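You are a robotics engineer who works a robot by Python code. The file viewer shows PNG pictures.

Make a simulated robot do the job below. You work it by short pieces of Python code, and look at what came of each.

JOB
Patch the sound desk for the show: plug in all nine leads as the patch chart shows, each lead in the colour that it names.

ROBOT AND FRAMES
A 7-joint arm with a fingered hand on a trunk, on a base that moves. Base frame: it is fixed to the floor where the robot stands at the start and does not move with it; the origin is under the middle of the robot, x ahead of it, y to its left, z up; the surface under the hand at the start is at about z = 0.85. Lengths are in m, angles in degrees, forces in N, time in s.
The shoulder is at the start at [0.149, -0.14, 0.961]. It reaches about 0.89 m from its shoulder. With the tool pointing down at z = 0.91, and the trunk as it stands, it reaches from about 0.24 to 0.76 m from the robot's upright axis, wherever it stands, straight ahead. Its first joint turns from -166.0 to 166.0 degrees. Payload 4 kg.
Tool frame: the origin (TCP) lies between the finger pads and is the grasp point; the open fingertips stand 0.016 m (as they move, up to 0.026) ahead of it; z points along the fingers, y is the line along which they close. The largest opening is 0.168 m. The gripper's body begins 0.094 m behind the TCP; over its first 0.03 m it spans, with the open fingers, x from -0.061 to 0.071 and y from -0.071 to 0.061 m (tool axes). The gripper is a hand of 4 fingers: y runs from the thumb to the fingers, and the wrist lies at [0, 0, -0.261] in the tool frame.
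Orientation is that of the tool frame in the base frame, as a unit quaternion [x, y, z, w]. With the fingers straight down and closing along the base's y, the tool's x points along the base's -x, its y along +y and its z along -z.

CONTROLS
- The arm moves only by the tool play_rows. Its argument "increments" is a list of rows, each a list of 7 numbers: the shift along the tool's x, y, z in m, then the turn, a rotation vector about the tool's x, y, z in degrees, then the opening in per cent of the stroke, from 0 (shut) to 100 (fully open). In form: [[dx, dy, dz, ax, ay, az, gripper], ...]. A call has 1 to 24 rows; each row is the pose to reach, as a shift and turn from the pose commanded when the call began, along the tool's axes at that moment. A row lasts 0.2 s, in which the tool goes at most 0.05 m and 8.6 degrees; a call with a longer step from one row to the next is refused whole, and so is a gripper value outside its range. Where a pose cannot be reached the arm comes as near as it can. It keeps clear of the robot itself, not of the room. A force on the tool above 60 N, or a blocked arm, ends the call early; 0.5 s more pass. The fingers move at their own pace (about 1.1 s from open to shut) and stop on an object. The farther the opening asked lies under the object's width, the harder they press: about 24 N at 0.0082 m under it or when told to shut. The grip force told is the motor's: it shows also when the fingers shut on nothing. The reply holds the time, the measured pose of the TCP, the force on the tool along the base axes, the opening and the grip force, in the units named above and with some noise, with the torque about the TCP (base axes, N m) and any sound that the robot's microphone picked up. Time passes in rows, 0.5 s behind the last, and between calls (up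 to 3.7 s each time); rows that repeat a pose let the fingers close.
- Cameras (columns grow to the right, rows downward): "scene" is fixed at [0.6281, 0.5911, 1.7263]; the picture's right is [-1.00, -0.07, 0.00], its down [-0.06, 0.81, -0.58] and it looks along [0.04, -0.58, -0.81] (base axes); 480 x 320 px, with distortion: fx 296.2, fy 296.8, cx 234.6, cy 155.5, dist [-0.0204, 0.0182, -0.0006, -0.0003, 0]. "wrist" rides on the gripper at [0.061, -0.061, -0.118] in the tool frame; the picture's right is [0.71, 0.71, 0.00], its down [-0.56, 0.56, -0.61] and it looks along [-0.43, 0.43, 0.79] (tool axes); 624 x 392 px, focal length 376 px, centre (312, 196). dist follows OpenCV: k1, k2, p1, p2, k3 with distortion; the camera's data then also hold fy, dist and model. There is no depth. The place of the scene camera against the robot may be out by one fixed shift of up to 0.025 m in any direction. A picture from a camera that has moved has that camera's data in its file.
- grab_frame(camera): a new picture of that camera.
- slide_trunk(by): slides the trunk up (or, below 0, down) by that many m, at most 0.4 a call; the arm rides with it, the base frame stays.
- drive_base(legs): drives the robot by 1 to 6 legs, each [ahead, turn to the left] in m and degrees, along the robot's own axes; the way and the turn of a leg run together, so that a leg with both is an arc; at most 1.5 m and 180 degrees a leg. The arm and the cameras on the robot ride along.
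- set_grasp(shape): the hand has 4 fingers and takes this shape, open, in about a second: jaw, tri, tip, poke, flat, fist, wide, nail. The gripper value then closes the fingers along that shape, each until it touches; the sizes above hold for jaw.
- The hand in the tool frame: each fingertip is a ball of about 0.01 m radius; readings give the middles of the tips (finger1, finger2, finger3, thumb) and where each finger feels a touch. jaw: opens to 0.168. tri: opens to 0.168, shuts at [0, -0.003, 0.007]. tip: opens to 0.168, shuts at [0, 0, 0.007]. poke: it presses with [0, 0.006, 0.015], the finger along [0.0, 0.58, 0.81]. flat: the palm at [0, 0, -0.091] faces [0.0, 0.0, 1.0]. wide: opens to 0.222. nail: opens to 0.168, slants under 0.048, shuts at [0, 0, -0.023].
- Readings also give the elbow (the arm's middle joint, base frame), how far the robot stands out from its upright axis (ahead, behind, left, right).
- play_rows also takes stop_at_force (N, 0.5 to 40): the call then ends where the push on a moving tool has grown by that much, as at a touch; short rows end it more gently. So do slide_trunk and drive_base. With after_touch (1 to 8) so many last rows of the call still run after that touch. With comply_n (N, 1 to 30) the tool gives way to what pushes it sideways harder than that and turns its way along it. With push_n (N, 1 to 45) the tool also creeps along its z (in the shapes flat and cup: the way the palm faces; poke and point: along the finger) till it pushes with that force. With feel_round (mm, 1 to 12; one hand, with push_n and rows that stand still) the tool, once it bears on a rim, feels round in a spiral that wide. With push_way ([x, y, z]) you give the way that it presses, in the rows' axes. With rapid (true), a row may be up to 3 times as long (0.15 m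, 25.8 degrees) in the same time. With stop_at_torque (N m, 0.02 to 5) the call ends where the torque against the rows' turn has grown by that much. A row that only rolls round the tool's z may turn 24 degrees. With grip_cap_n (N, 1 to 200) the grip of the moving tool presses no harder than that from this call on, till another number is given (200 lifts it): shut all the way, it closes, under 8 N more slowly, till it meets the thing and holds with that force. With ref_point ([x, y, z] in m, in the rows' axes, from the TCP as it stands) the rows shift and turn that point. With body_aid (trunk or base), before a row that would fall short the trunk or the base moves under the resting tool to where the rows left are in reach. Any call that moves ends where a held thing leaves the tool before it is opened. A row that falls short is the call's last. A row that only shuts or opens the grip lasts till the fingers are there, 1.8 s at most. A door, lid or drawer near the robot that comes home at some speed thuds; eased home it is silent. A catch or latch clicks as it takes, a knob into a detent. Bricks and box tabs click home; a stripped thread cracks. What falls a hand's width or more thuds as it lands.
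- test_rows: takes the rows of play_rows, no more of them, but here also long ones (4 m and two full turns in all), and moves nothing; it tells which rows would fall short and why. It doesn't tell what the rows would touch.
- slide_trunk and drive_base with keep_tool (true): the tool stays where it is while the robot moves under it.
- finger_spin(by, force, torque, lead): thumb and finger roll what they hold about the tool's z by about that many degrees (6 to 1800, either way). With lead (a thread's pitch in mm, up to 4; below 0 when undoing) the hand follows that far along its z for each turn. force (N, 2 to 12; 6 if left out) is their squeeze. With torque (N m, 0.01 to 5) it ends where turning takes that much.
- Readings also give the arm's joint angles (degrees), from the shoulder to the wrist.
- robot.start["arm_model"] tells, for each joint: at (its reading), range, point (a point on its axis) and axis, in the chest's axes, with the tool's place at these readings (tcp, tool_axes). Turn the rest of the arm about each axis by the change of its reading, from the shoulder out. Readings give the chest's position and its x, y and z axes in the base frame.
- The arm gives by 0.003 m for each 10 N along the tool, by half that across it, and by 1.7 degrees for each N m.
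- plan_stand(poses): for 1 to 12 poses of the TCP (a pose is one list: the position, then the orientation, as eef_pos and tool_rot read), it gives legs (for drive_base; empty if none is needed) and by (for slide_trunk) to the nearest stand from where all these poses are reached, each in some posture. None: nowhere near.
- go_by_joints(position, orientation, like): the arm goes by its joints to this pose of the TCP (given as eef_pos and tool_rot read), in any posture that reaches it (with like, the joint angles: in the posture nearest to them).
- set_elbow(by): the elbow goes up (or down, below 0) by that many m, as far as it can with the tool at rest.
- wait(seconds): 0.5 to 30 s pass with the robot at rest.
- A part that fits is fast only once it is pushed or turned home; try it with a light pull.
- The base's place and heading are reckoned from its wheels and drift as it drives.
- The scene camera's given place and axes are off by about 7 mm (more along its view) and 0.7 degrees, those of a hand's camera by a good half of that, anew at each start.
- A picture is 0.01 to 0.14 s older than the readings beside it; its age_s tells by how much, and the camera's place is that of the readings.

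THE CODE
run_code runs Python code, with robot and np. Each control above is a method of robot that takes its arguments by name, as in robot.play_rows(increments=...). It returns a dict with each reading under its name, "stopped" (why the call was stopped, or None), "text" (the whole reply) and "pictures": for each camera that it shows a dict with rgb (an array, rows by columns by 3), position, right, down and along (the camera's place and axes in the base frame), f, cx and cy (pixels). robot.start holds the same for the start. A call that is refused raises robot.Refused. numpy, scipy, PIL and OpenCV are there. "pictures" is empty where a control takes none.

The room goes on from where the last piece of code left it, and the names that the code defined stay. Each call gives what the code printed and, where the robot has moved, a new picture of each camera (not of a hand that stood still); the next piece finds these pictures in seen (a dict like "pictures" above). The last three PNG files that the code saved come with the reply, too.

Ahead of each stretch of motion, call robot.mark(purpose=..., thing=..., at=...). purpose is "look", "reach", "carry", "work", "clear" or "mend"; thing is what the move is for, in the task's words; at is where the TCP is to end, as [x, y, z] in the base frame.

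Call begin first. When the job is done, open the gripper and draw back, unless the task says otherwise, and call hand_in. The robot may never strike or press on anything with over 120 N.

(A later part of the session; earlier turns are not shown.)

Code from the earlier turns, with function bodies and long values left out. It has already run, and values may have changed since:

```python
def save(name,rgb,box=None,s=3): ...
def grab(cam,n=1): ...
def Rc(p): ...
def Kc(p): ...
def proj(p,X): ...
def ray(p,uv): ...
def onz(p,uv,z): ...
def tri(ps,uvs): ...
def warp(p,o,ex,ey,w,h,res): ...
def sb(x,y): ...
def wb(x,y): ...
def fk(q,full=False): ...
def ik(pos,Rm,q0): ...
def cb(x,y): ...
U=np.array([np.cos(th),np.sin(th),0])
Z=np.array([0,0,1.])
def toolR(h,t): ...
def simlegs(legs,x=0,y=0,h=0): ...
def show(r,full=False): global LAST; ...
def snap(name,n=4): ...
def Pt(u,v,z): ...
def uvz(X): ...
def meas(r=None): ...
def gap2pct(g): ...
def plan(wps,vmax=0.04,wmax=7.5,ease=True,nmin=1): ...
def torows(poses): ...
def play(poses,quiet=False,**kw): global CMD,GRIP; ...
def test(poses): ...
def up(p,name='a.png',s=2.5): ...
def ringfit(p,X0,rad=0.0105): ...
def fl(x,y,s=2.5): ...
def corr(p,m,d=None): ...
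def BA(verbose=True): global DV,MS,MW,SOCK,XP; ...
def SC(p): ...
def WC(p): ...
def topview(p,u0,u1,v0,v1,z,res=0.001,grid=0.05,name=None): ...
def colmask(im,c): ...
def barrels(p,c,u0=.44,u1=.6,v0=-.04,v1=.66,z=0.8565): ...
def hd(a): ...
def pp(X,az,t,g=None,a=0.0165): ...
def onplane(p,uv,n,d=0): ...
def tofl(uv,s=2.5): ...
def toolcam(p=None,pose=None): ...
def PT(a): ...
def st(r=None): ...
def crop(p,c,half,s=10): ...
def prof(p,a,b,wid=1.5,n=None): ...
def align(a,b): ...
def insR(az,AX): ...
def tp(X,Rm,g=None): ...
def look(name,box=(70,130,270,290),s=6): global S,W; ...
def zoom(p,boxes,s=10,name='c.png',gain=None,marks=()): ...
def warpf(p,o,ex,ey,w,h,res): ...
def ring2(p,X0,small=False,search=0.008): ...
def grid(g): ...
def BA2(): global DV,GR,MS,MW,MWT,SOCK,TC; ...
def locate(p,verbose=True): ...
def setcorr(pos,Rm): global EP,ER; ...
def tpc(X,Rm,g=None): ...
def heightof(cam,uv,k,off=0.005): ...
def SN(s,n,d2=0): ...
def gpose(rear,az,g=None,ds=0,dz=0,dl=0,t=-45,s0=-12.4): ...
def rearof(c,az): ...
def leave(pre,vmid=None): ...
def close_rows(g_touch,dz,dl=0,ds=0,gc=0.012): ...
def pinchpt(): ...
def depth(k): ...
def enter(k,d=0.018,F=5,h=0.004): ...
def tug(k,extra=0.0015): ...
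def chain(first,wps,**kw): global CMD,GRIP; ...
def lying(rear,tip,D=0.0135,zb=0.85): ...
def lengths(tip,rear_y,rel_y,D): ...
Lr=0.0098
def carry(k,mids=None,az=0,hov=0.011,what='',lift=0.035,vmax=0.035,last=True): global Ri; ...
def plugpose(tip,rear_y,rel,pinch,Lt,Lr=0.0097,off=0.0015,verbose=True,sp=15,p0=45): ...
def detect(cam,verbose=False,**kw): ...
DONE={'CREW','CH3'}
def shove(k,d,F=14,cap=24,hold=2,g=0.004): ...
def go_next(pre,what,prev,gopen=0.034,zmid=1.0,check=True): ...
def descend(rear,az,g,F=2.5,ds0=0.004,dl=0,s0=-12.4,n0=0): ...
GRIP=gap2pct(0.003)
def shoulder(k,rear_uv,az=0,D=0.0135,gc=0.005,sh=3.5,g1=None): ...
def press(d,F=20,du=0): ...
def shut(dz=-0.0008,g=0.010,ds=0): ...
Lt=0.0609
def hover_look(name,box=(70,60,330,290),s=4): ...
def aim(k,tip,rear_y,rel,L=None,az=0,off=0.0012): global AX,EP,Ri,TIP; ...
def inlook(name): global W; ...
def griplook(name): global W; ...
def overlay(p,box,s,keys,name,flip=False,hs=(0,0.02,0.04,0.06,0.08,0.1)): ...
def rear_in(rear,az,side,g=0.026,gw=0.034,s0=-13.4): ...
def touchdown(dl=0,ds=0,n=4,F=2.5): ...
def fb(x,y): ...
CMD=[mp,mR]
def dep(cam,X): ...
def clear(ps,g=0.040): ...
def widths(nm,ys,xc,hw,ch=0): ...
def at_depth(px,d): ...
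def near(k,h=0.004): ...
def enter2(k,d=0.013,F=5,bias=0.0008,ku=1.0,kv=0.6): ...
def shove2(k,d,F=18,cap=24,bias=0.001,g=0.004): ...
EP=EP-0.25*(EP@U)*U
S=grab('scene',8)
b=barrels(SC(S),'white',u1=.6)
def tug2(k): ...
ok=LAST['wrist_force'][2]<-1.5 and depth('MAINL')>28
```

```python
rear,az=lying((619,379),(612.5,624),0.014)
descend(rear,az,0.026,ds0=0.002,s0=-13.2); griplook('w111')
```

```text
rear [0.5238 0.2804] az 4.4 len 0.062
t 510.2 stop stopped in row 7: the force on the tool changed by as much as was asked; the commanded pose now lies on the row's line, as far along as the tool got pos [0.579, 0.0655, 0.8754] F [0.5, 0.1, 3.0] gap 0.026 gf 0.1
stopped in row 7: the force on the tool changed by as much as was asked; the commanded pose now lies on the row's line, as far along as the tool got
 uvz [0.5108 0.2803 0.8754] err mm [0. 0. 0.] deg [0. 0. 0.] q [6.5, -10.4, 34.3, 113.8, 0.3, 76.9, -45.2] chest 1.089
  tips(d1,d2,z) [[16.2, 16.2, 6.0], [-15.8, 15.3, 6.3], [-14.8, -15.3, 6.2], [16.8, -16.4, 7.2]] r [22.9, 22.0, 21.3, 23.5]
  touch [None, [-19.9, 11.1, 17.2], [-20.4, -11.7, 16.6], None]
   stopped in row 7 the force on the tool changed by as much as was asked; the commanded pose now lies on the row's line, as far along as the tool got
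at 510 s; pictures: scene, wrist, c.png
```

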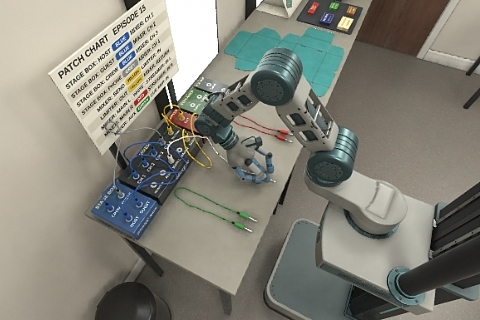

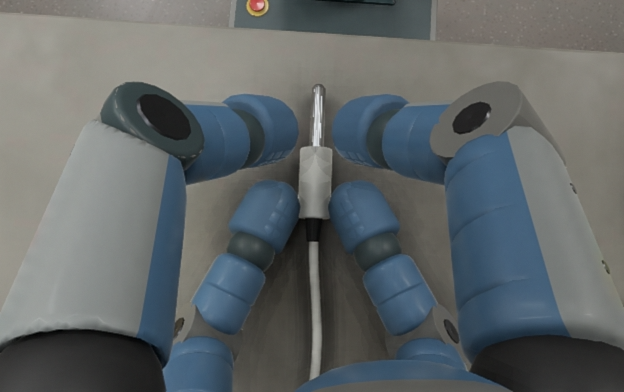

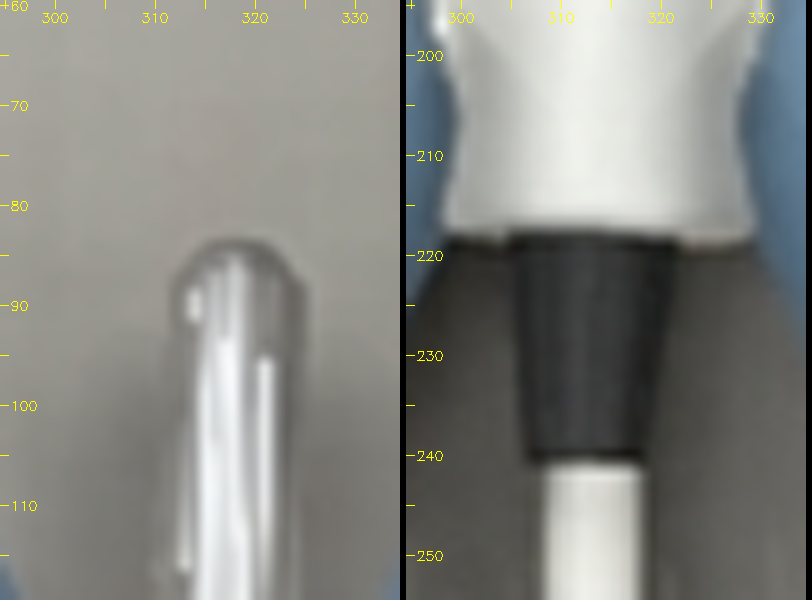

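```python
shut(dz=-0.0018); griplook('w112')
```

```text
t 511.2 stop None pos [0.5811, 0.0656, 0.8745] F [0.3, -0.7, 2.3] gap 0.0167 gf 12.1
 uvz [0.5127 0.2812 0.8745] err mm [1.9 0.9 0.9] deg [0. 0. 0.] q [6.5, -10.4, 34.8, 113.6, 0.3, 76.6, -45.2] chest 1.0889
  tips(d1,d2,z) [[7.0, 6.4, 2.3], [-12.1, 12.5, 5.8], [-12.8, -12.1, 6.2], [7.1, -7.8, 3.4]] r [9.5, 17.4, 17.6, 10.5]
  touch [None, [-13.4, 7.1, 8.2], [-13.9, -6.3, 6.9], None]
   mean force [0.5, -0.16, 3.32]
at 511 s; pictures: scene, wrist, c.png
```

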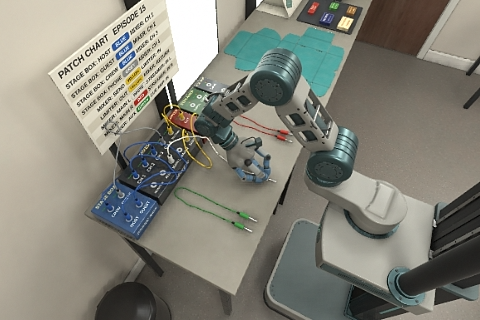

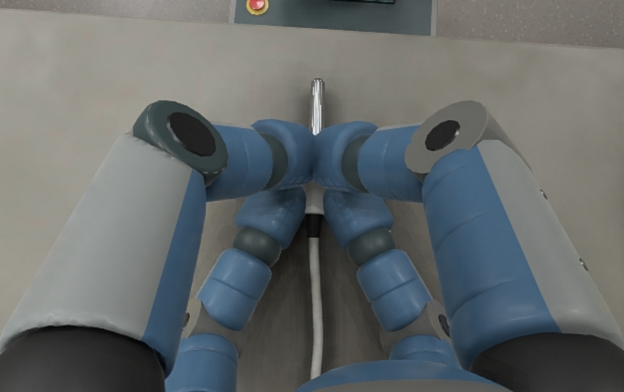

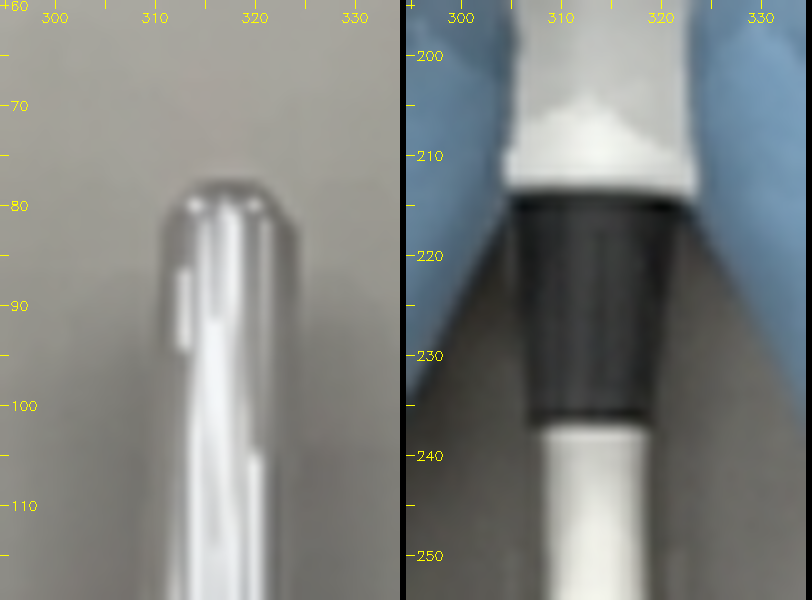

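```python
TIP,AX=plugpose((317.3,77.5),213.5,(313,237),pinchpt(),Lt,Lr,off=0.0015,sp=3)
carry('SINL',mids=[(0.55,0.20,0.97,-6),(0.715,0.14,0.96,35)],what='second plug of the white lead',hov=0.009); hover_look('w113')
```

```text
rear [-20.    0.    3.6] pitch,yaw [44.9  1.2] sd [0.5 0.1 0.6 0.6 0.2] tip [23.   1.3 46.7] pinch from rear 7.3 res [ 0.  -0.1 -0.  -0.7  0.8  0.4 -0. ]
t 517.1 stop None pos [0.7775, -0.1671, 0.9674] F [-0.1, 0.4, -0.5] gap 0.0166 gf 11.7
 uvz [0.7828 0.1404 0.9674] err mm [-0.1  1.3  3.5] deg [0.06 0.02 0.3 ] q [27.5, -11.1, 7.8, 131.2, -10.7, -2.7, -58.1] chest 1.089
  tips(d1,d2,z) [[7.0, 6.4, 2.3], [-12.1, 12.5, 5.8], [-12.8, -12.1, 6.2], [7.1, -7.8, 3.4]] r [9.5, 17.4, 17.6, 10.5]
  touch [None, [-13.7, 7.1, 7.8], [-13.1, -6.3, 6.8], None]
at 518 s; pictures: scene, wrist, a.png, b.png, c.png
```

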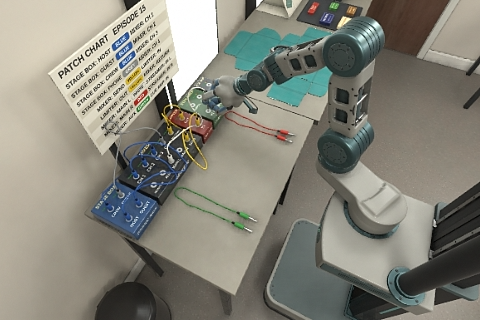

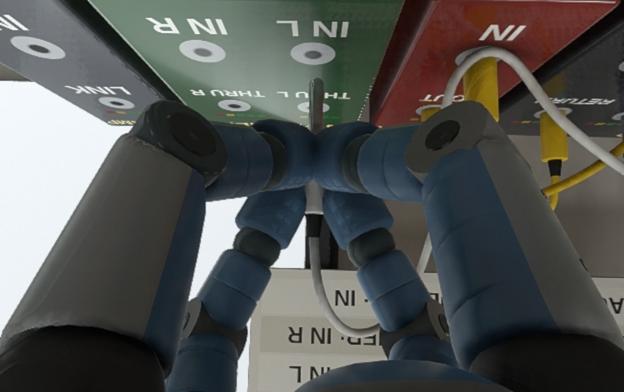

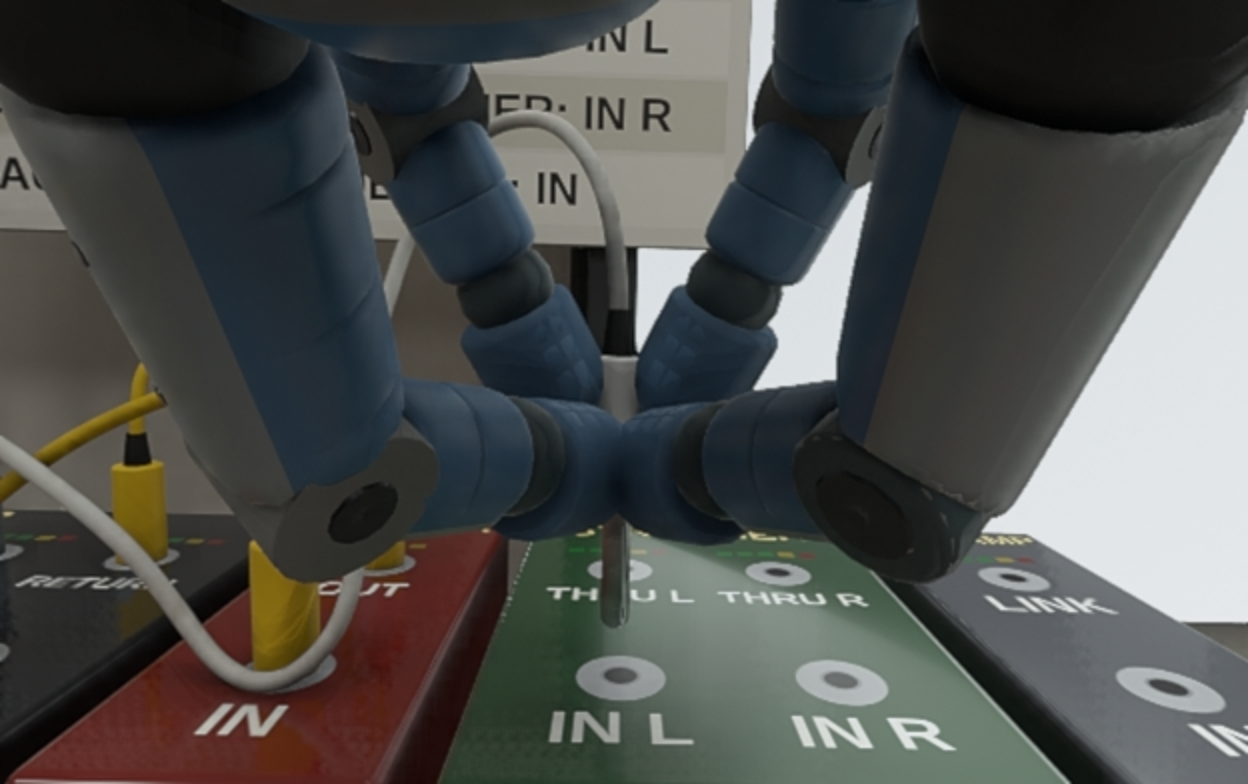

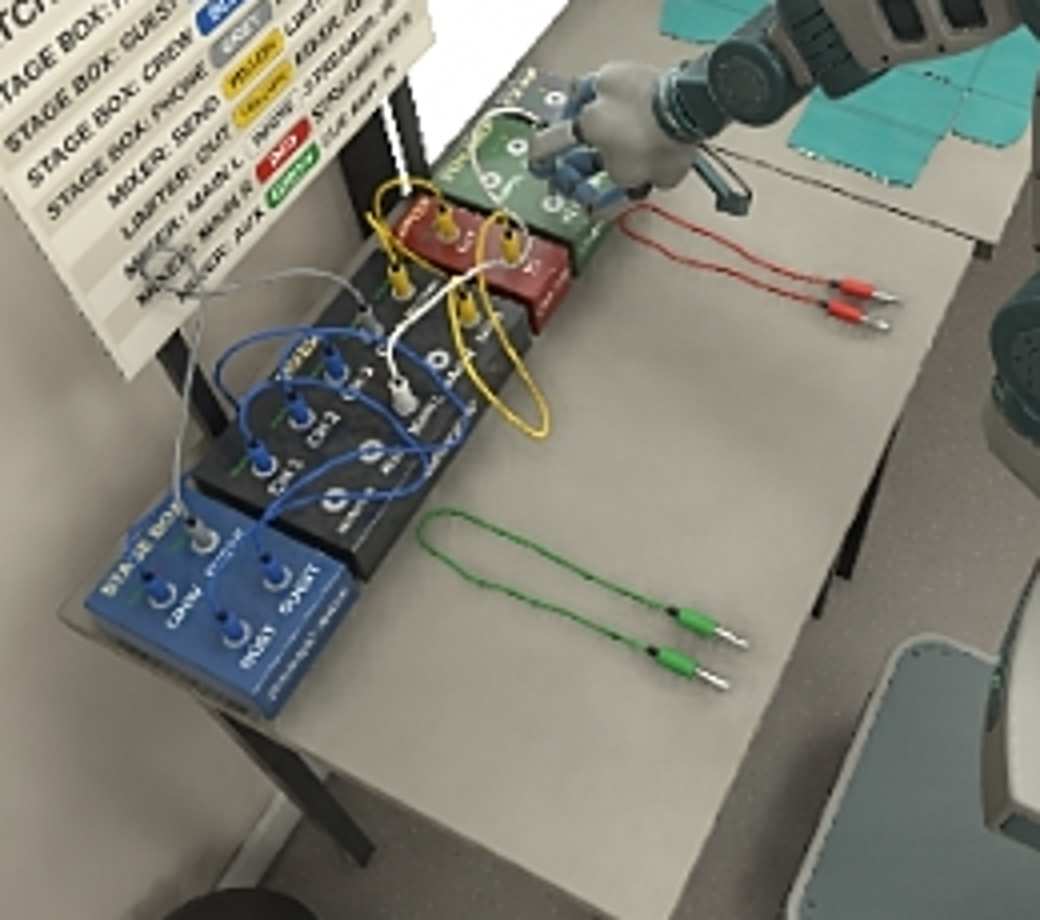

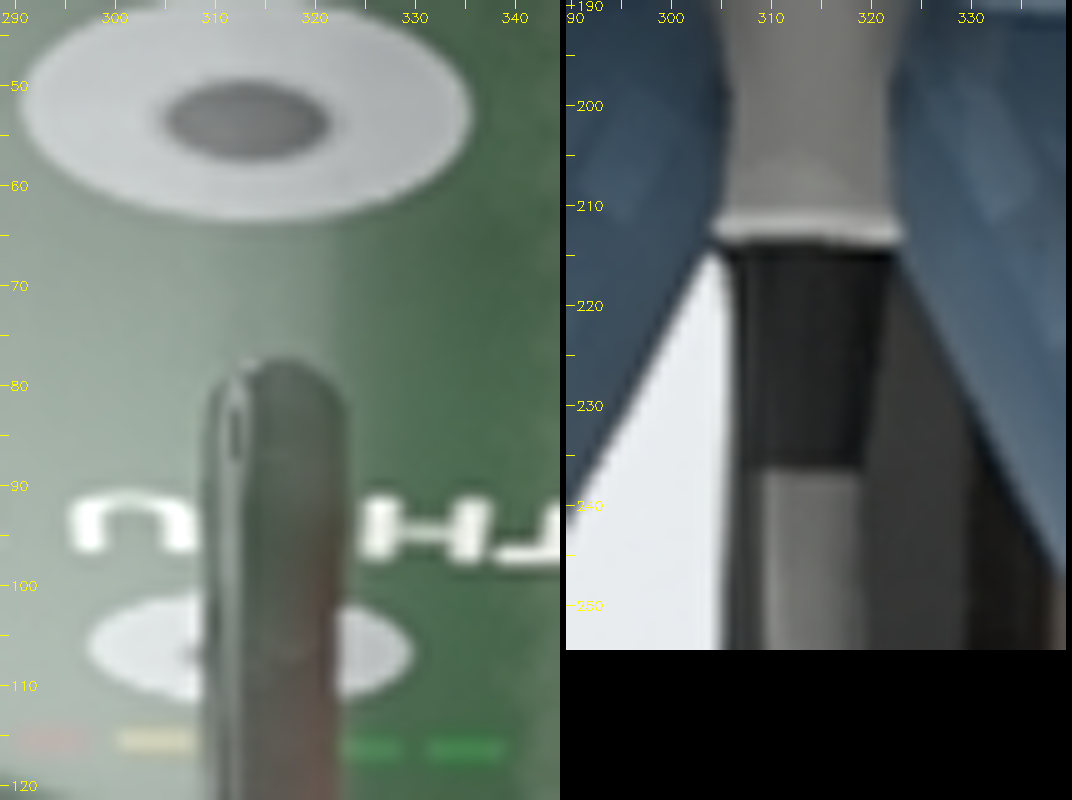

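```python
aim('SINL',(316.3,77.2),213.6,(313.6,236.4)); print(uvz(EP)*1e3); EP=EP-0.25*(EP@U)*U; EP[2]*=0.5
enter('SINL',d=0.013,F=5); inlook('w114')
```

```text
rear [-19.8   0.2   3.4] pitch,yaw [44.8  0.6] sd [0.5 0.1 0.6 0.6 0.2] tip [23.1  0.9 46.7] pinch from rear 7.2 res [ 0.  -0.2 -0.  -1.6  1.9  0.9 -0. ]
 seen ['SINR', 'CLINK', 'CIN'] d [-0.17 -1.25  1.47 -0.07  0.   -0.  ] res 0.01 true-CMD mm [-1.9  2.1  3.4] deg [0.12 0.07 0.23]
tip-socket [-2.1  1.8 12.3] axis [ 0.0011 -0.0084 -1.    ]
[-1.9  1.2  3.4]
t 520.0 stop None pos [0.7796, -0.1697, 0.945] F [-1.3, 0.2, 4.7] gap 0.0166 gf 12.3
 uvz [0.7857 0.1388 0.945 ] err mm [1.2 0.9 4.7] deg [-0.08 -0.08  0.18] q [27.6, -11.0, 12.4, 131.3, -11.0, -7.6, -58.7] chest 1.0891
  tips(d1,d2,z) [[7.0, 6.4, 2.3], [-12.1, 12.5, 5.8], [-12.8, -12.1, 6.2], [7.1, -7.8, 3.4]] r [9.5, 17.4, 17.6, 10.5]
  touch [None, [-13.0, 6.4, 8.4], [-13.3, -5.5, 7.0], None]
depth 10.0
at 520 s; pictures: scene, wrist, c.png
```

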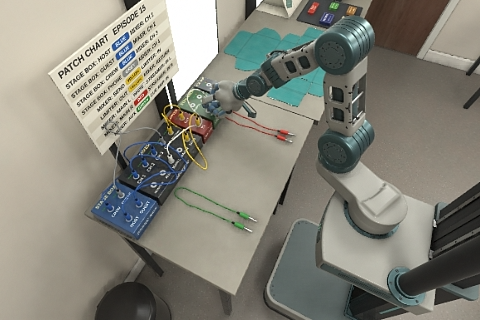

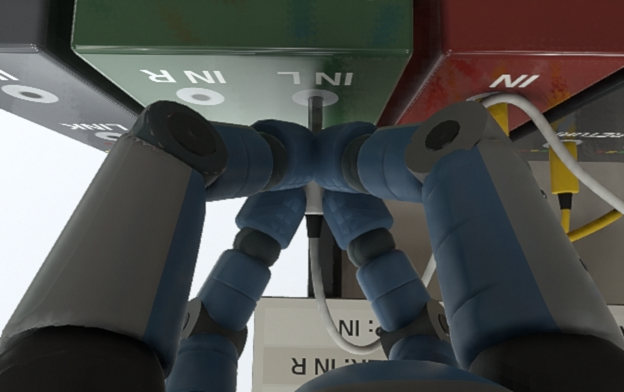

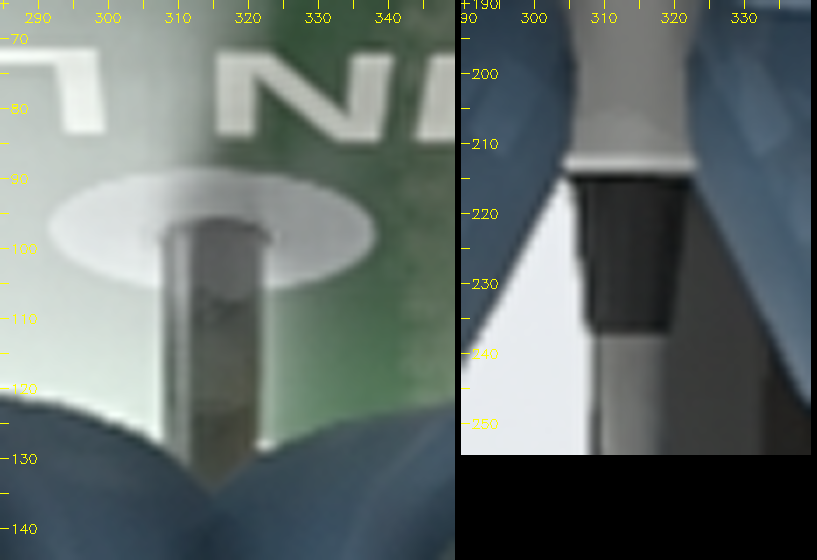

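```python
shove2('SINL',0.027,bias=0.0003)
```

```text
t 524.4 stop None pos [0.7764, -0.17, 0.9232] F [-4.7, 0.9, 14.8] gap 0.0173 gf 23.2
 uvz [0.7828 0.1373 0.9232] err mm [-2.  -0.6  9.9] deg [-0.52 -0.79  0.1 ] q [27.8, -11.1, 16.6, 132.5, -11.4, -13.5, -59.9] chest 1.0886
  tips(d1,d2,z) [[5.3, 5.0, 1.9], [-11.9, 10.9, 5.4], [-11.0, -11.9, 4.6], [5.9, -5.6, 2.1]] r [7.3, 16.1, 16.2, 8.1]
  touch [None, [-12.6, 5.7, 7.5], [-12.9, -6.3, 6.5], None]
   heard snap
depth 31.6
at 524 s; pictures: scene, wrist
```

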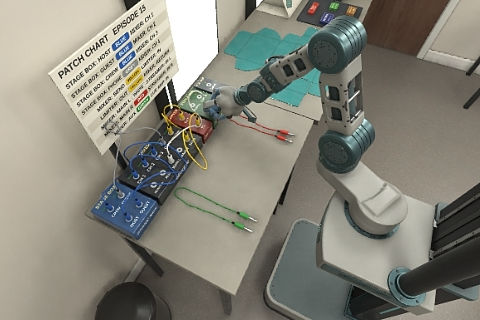

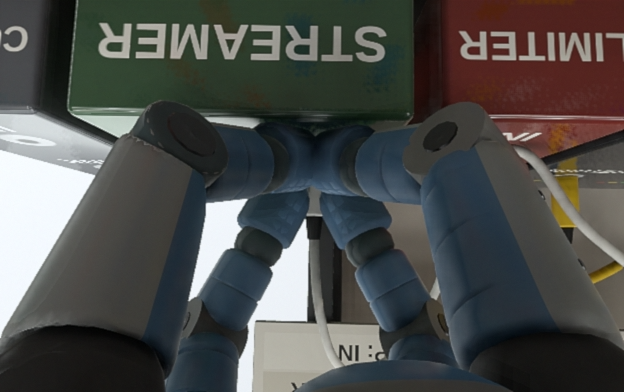

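```python
tug('SINL',0.004)
if LAST['wrist_force'][2]>-1.5 and LAST['stopped']: tug2('SINL')
ok=LAST['wrist_force'][2]<-1.5 and depth('SINL')>28
print(ok)
S=grab('scene',8); b=barrels(SC(S),'red',u1=.6); print(b)
if ok:
    DONE.add('SINL')
    pre=gpose(rearof((0.519,0.0998),1),1,0.034,ds=0.022,dz=0.016)
    go_next(pre,'first plug of the red lead','STREAMER IN L'); look('w115',(70,60,330,290),4)
```

```text
t 525.3 stop None pos [0.777, -0.1688, 0.9252] F [-2.6, -0.4, -4.9] gap 0.0172 gf 23.6
 uvz [0.7829 0.1387 0.9252] err mm [-1.9  0.7  0. ] deg [0.09 0.31 0.05] q [27.6, -11.0, 15.5, 131.9, -11.0, -10.6, -59.2] chest 1.0875
  tips(d1,d2,z) [[5.3, 5.0, 1.9], [-11.9, 10.9, 5.4], [-11.0, -11.9, 4.6], [5.9, -5.6, 2.1]] r [7.3, 16.1, 16.2, 8.1]
  touch [None, [-13.6, 6.9, 7.3], [-13.2, -6.7, 6.6], None]
depth 29.9
True
[([0.5186, 0.0961], 1.5, [30.5, 20.6]), ([0.5186, 0.0685], 8.3, [29.9, 18.8])]
t 531.6 stop None pos [0.5413, -0.1132, 0.8967] F [-0.4, 0.8, 0.2] gap 0.0338 gf 0.1
 uvz [0.5438 0.1007 0.8967] err mm [-0.   0.4  3.1] deg [ 0.18 -0.07 -0.03] q [24.7, -18.7, 50.8, 85.6, 71.2, 85.0, -121.0] chest 1.0879
  tips(d1,d2,z) [[19.5, 19.2, 7.2], [-18.7, 17.6, 6.8], [-19.5, -19.7, 7.2], [19.7, -19.6, 7.8]] r [27.4, 25.7, 27.7, 27.8]
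at 532 s; pictures: scene, wrist, a.png, b.png
```

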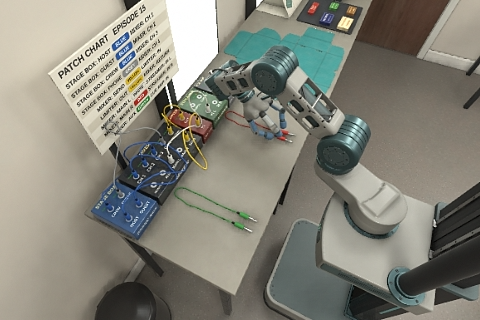

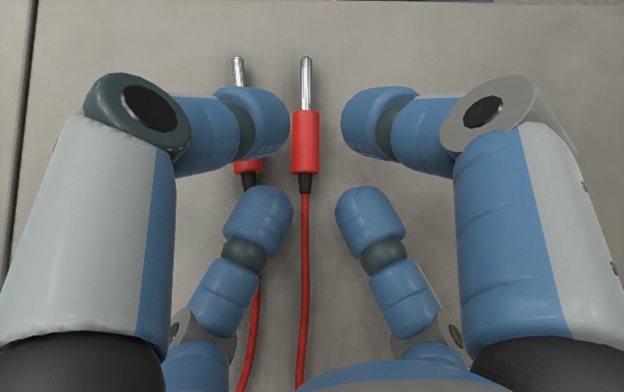

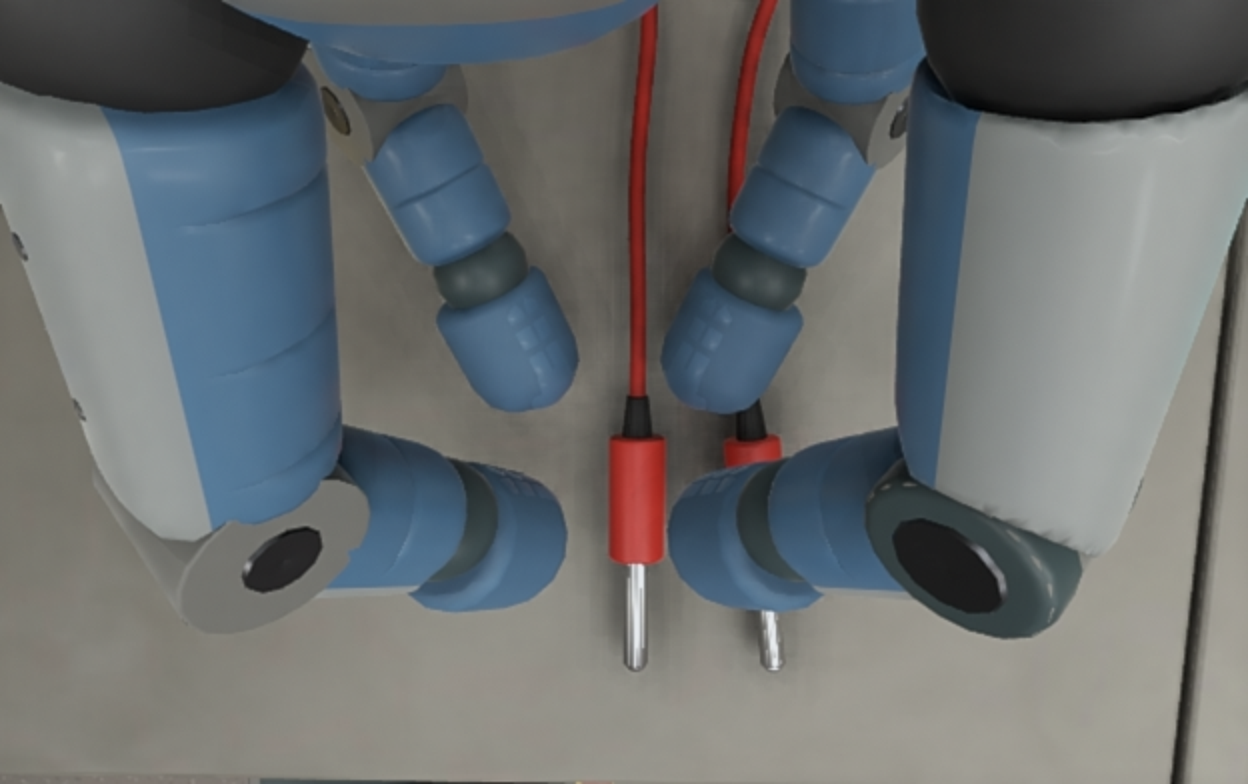

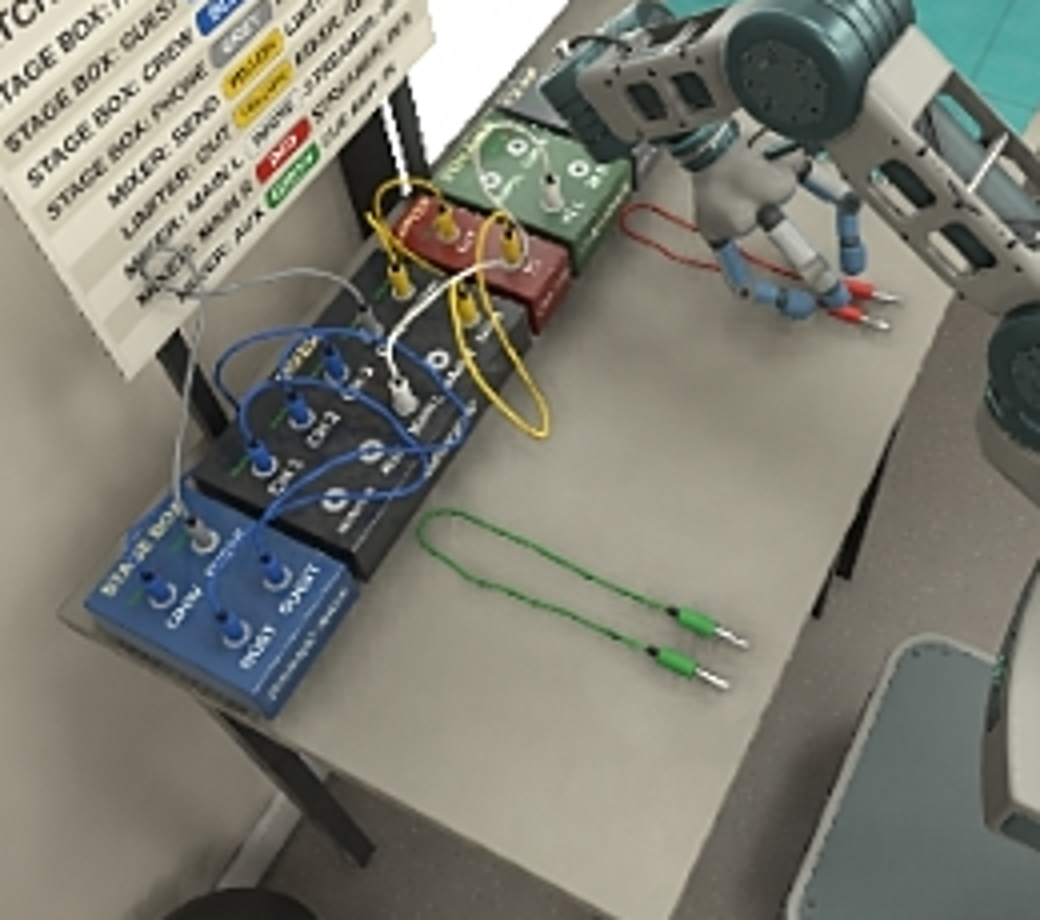

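```python
rear,az=lying((637.3,437),(635.5,671),0.0132)
rear_in(rear,az,-1,g=0.0248); W=snap('w116'); up(W,s=2)
```

```text
rear [0.535  0.0959] az 1.2 len 0.0607
t 533.7 stop None pos [0.5209, -0.1103, 0.8826] F [-0.2, 0.1, 0.3] gap 0.0248 gf 0.1
 uvz [0.5238 0.0956 0.8826] err mm [ 1.7 -0.   2. ] deg [ 0.19  0.09 -0.07] q [19.0, -7.4, 44.4, 98.0, 47.9, 78.2, -101.2] chest 1.0891
  tips(d1,d2,z) [[14.4, 15.6, 6.1], [-14.4, 15.1, 5.4], [-15.1, -15.5, 6.9], [15.3, -14.6, 7.1]] r [21.2, 20.9, 21.6, 21.2]
at 534 s; pictures: scene, wrist, a.png
```

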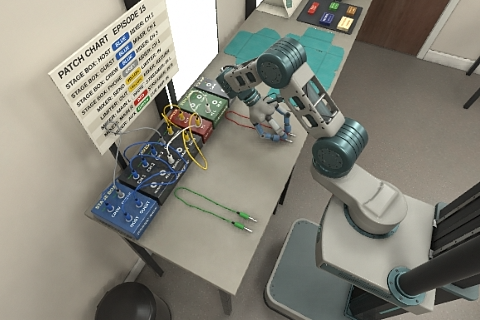

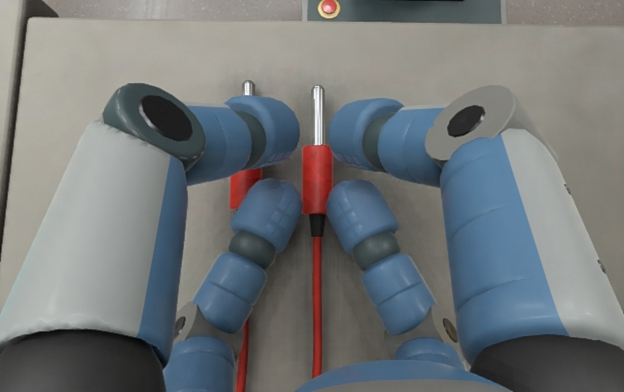

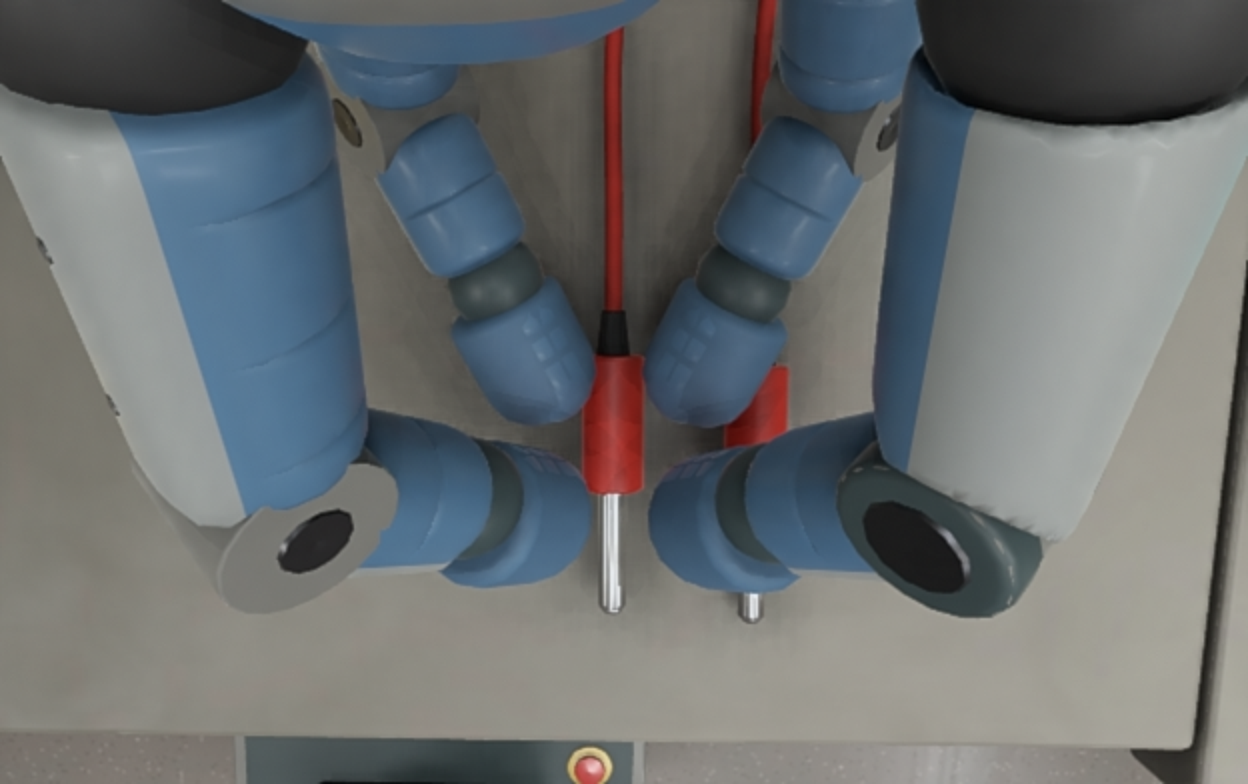

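```python
touchdown(dl=0.0011,ds=-0.002,n=6); griplook('w117')
```

```text
t 535.3 stop stopped in row 6: the force on the tool changed by as much as was asked; the commanded pose now lies on the row's line, as far along as the tool got pos [0.5175, -0.1081, 0.8756] F [0.0, -0.6, 3.5] gap 0.0242 gf 0.1
stopped in row 6: the force on the tool changed by as much as was asked; the commanded pose now lies on the row's line, as far along as the tool got
 uvz [0.5198 0.0964 0.8756] err mm [0. 0. 0.] deg [0. 0. 0.] q [18.1, -5.7, 44.5, 99.1, 45.2, 76.9, -98.9] chest 1.0891
  tips(d1,d2,z) [[14.4, 15.6, 6.1], [-14.4, 15.1, 5.4], [-15.1, -15.5, 6.9], [15.3, -14.6, 7.1]] r [21.2, 20.9, 21.6, 21.2]
  touch [None, [-18.0, 9.4, 13.9], [-18.7, -10.1, 13.2], None]
   stopped in row 6 the force on the tool changed by as much as was asked; the commanded pose now lies on the row's line, as far along as the tool got
at 535 s; pictures: scene, wrist, c.png
```

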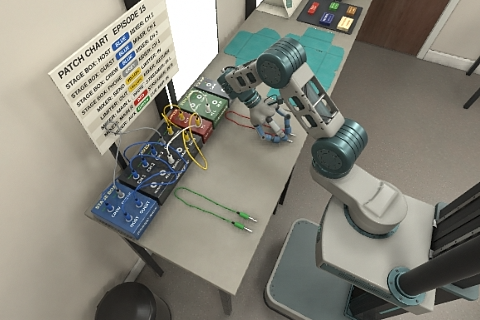

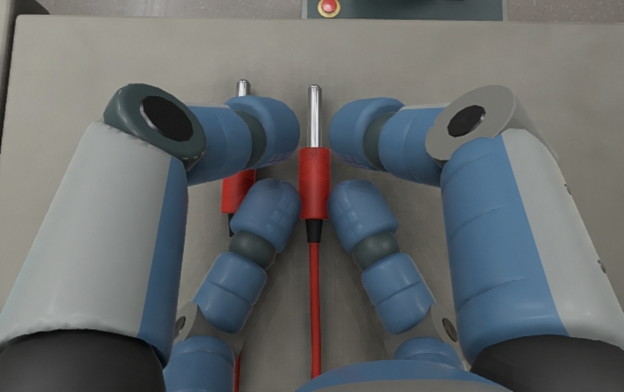

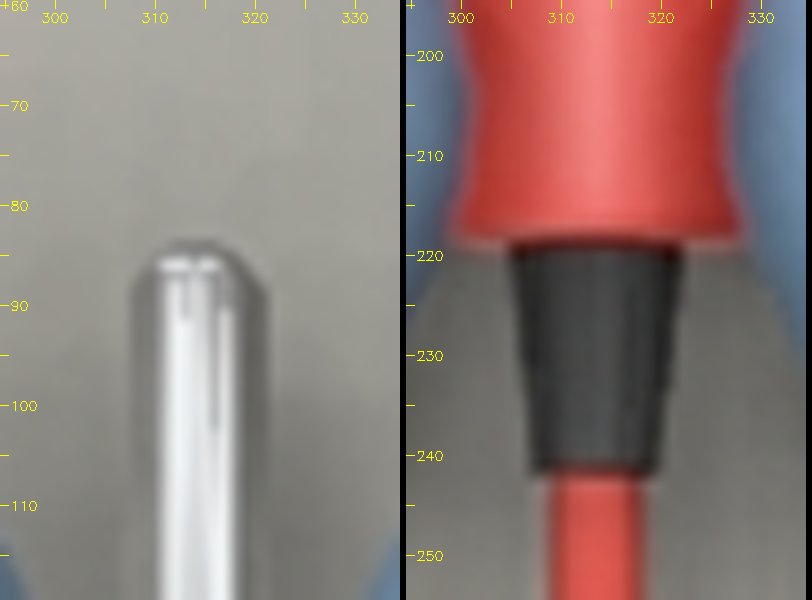

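```python
shut(dz=-0.0014); griplook('w118')
S=grab('scene',12); overlay(SC(S),(130,100,230,200),10,['MAINR','AUX'],'a.png',hs=(0,0.02,0.04,0.06,0.08))
```

```text
t 536.3 stop None pos [0.5184, -0.1075, 0.8744] F [0.7, 1.2, -0.7] gap 0.0198 gf 12.3
 uvz [0.5204 0.0973 0.8744] err mm [0.6 0.9 0.2] deg [0. 0. 0.] q [18.0, -5.4, 44.7, 99.2, 44.8, 76.6, -98.5] chest 1.0891
  tips(d1,d2,z) [[6.4, 6.2, 1.7], [-13.3, 12.4, 5.2], [-12.9, -12.5, 5.1], [7.5, -7.6, 2.3]] r [8.9, 18.2, 18.0, 10.7]
  touch [None, [-14.7, 7.5, 6.4], [-14.0, -7.9, 6.8], None]
   mean force [0.18, -0.02, 1.69]
at 537 s; pictures: scene, wrist, c.png, a.png
```

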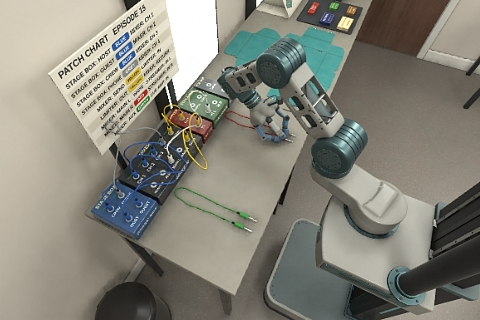

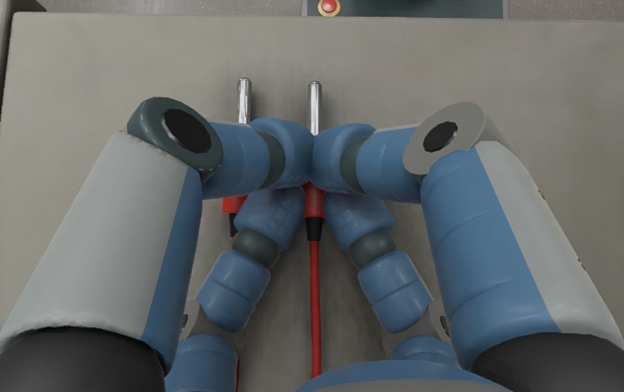

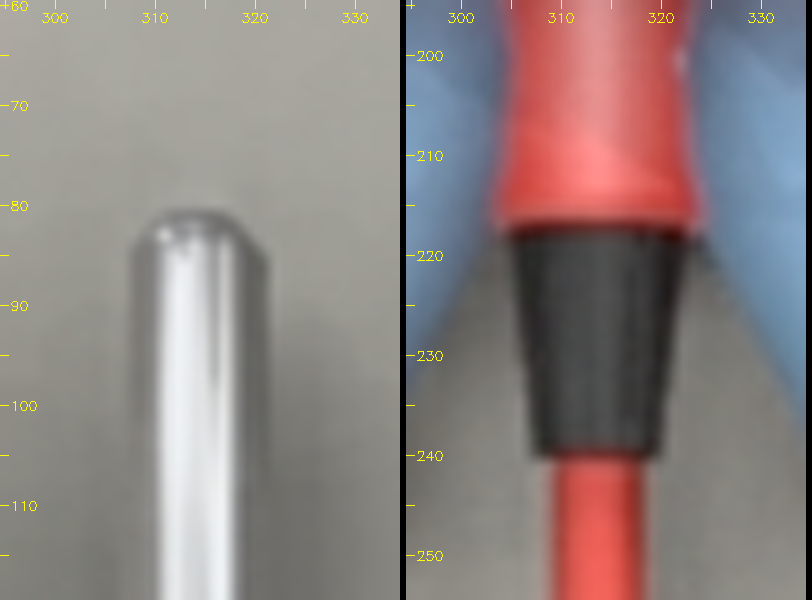

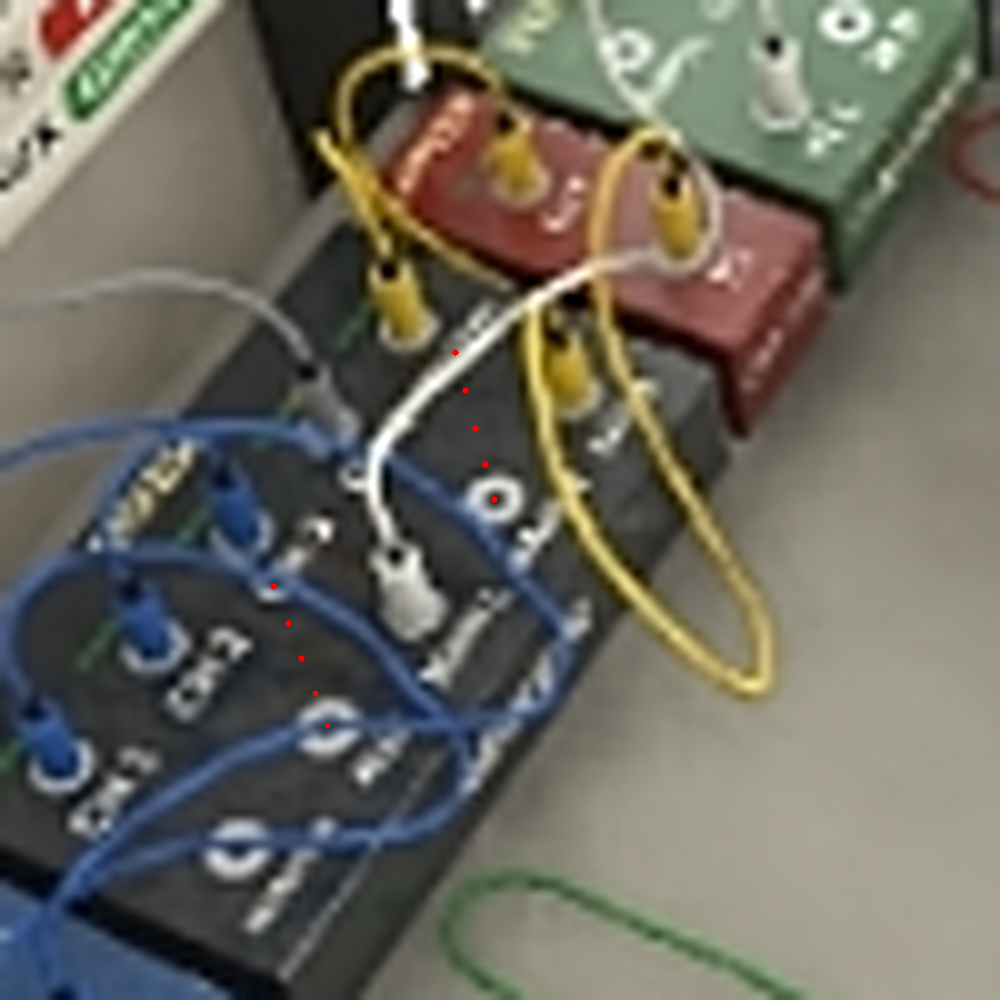

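```python
TIP,AX=plugpose((314.4,80.3),216.7,(313.6,239.8),pinchpt(),Lt,Lr,off=0.0008,sp=3)
carry('MAINR',mids=[(0.56,0.21,0.97,-5),(0.70,0.335,0.965,36),(0.768,0.342,0.93,45)],what='first plug of the red lead',hov=0.009); hover_look('w119')
```

```text
rear [-20.5   0.1   2.2] pitch,yaw [44.3 -0. ] sd [0.5 0.1 0.6 0.6 0.2] tip [22.   0.  45.8] pinch from rear 7.4 res [ 0.  -0.2 -0.  -1.4  1.6  0.8 -0.2]
t 543.2 stop None pos [0.8522, 0.0179, 0.9639] F [0.3, -0.3, -0.3] gap 0.0195 gf 11.7
 uvz [0.7817 0.3399 0.9639] err mm [0.2 0.5 1.1] deg [-0.14  0.04  0.16] q [-18.6, 18.9, 5.1, 135.3, -0.1, -4.9, -45.2] chest 1.089
  tips(d1,d2,z) [[6.4, 6.2, 1.7], [-13.3, 12.4, 5.2], [-12.9, -12.5, 5.1], [7.5, -7.6, 2.3]] r [8.9, 18.2, 18.0, 10.7]
  touch [None, [-14.0, 6.1, 6.8], [-13.2, -7.4, 7.3], None]
at 544 s; pictures: scene, wrist, a.png, b.png, c.png
```

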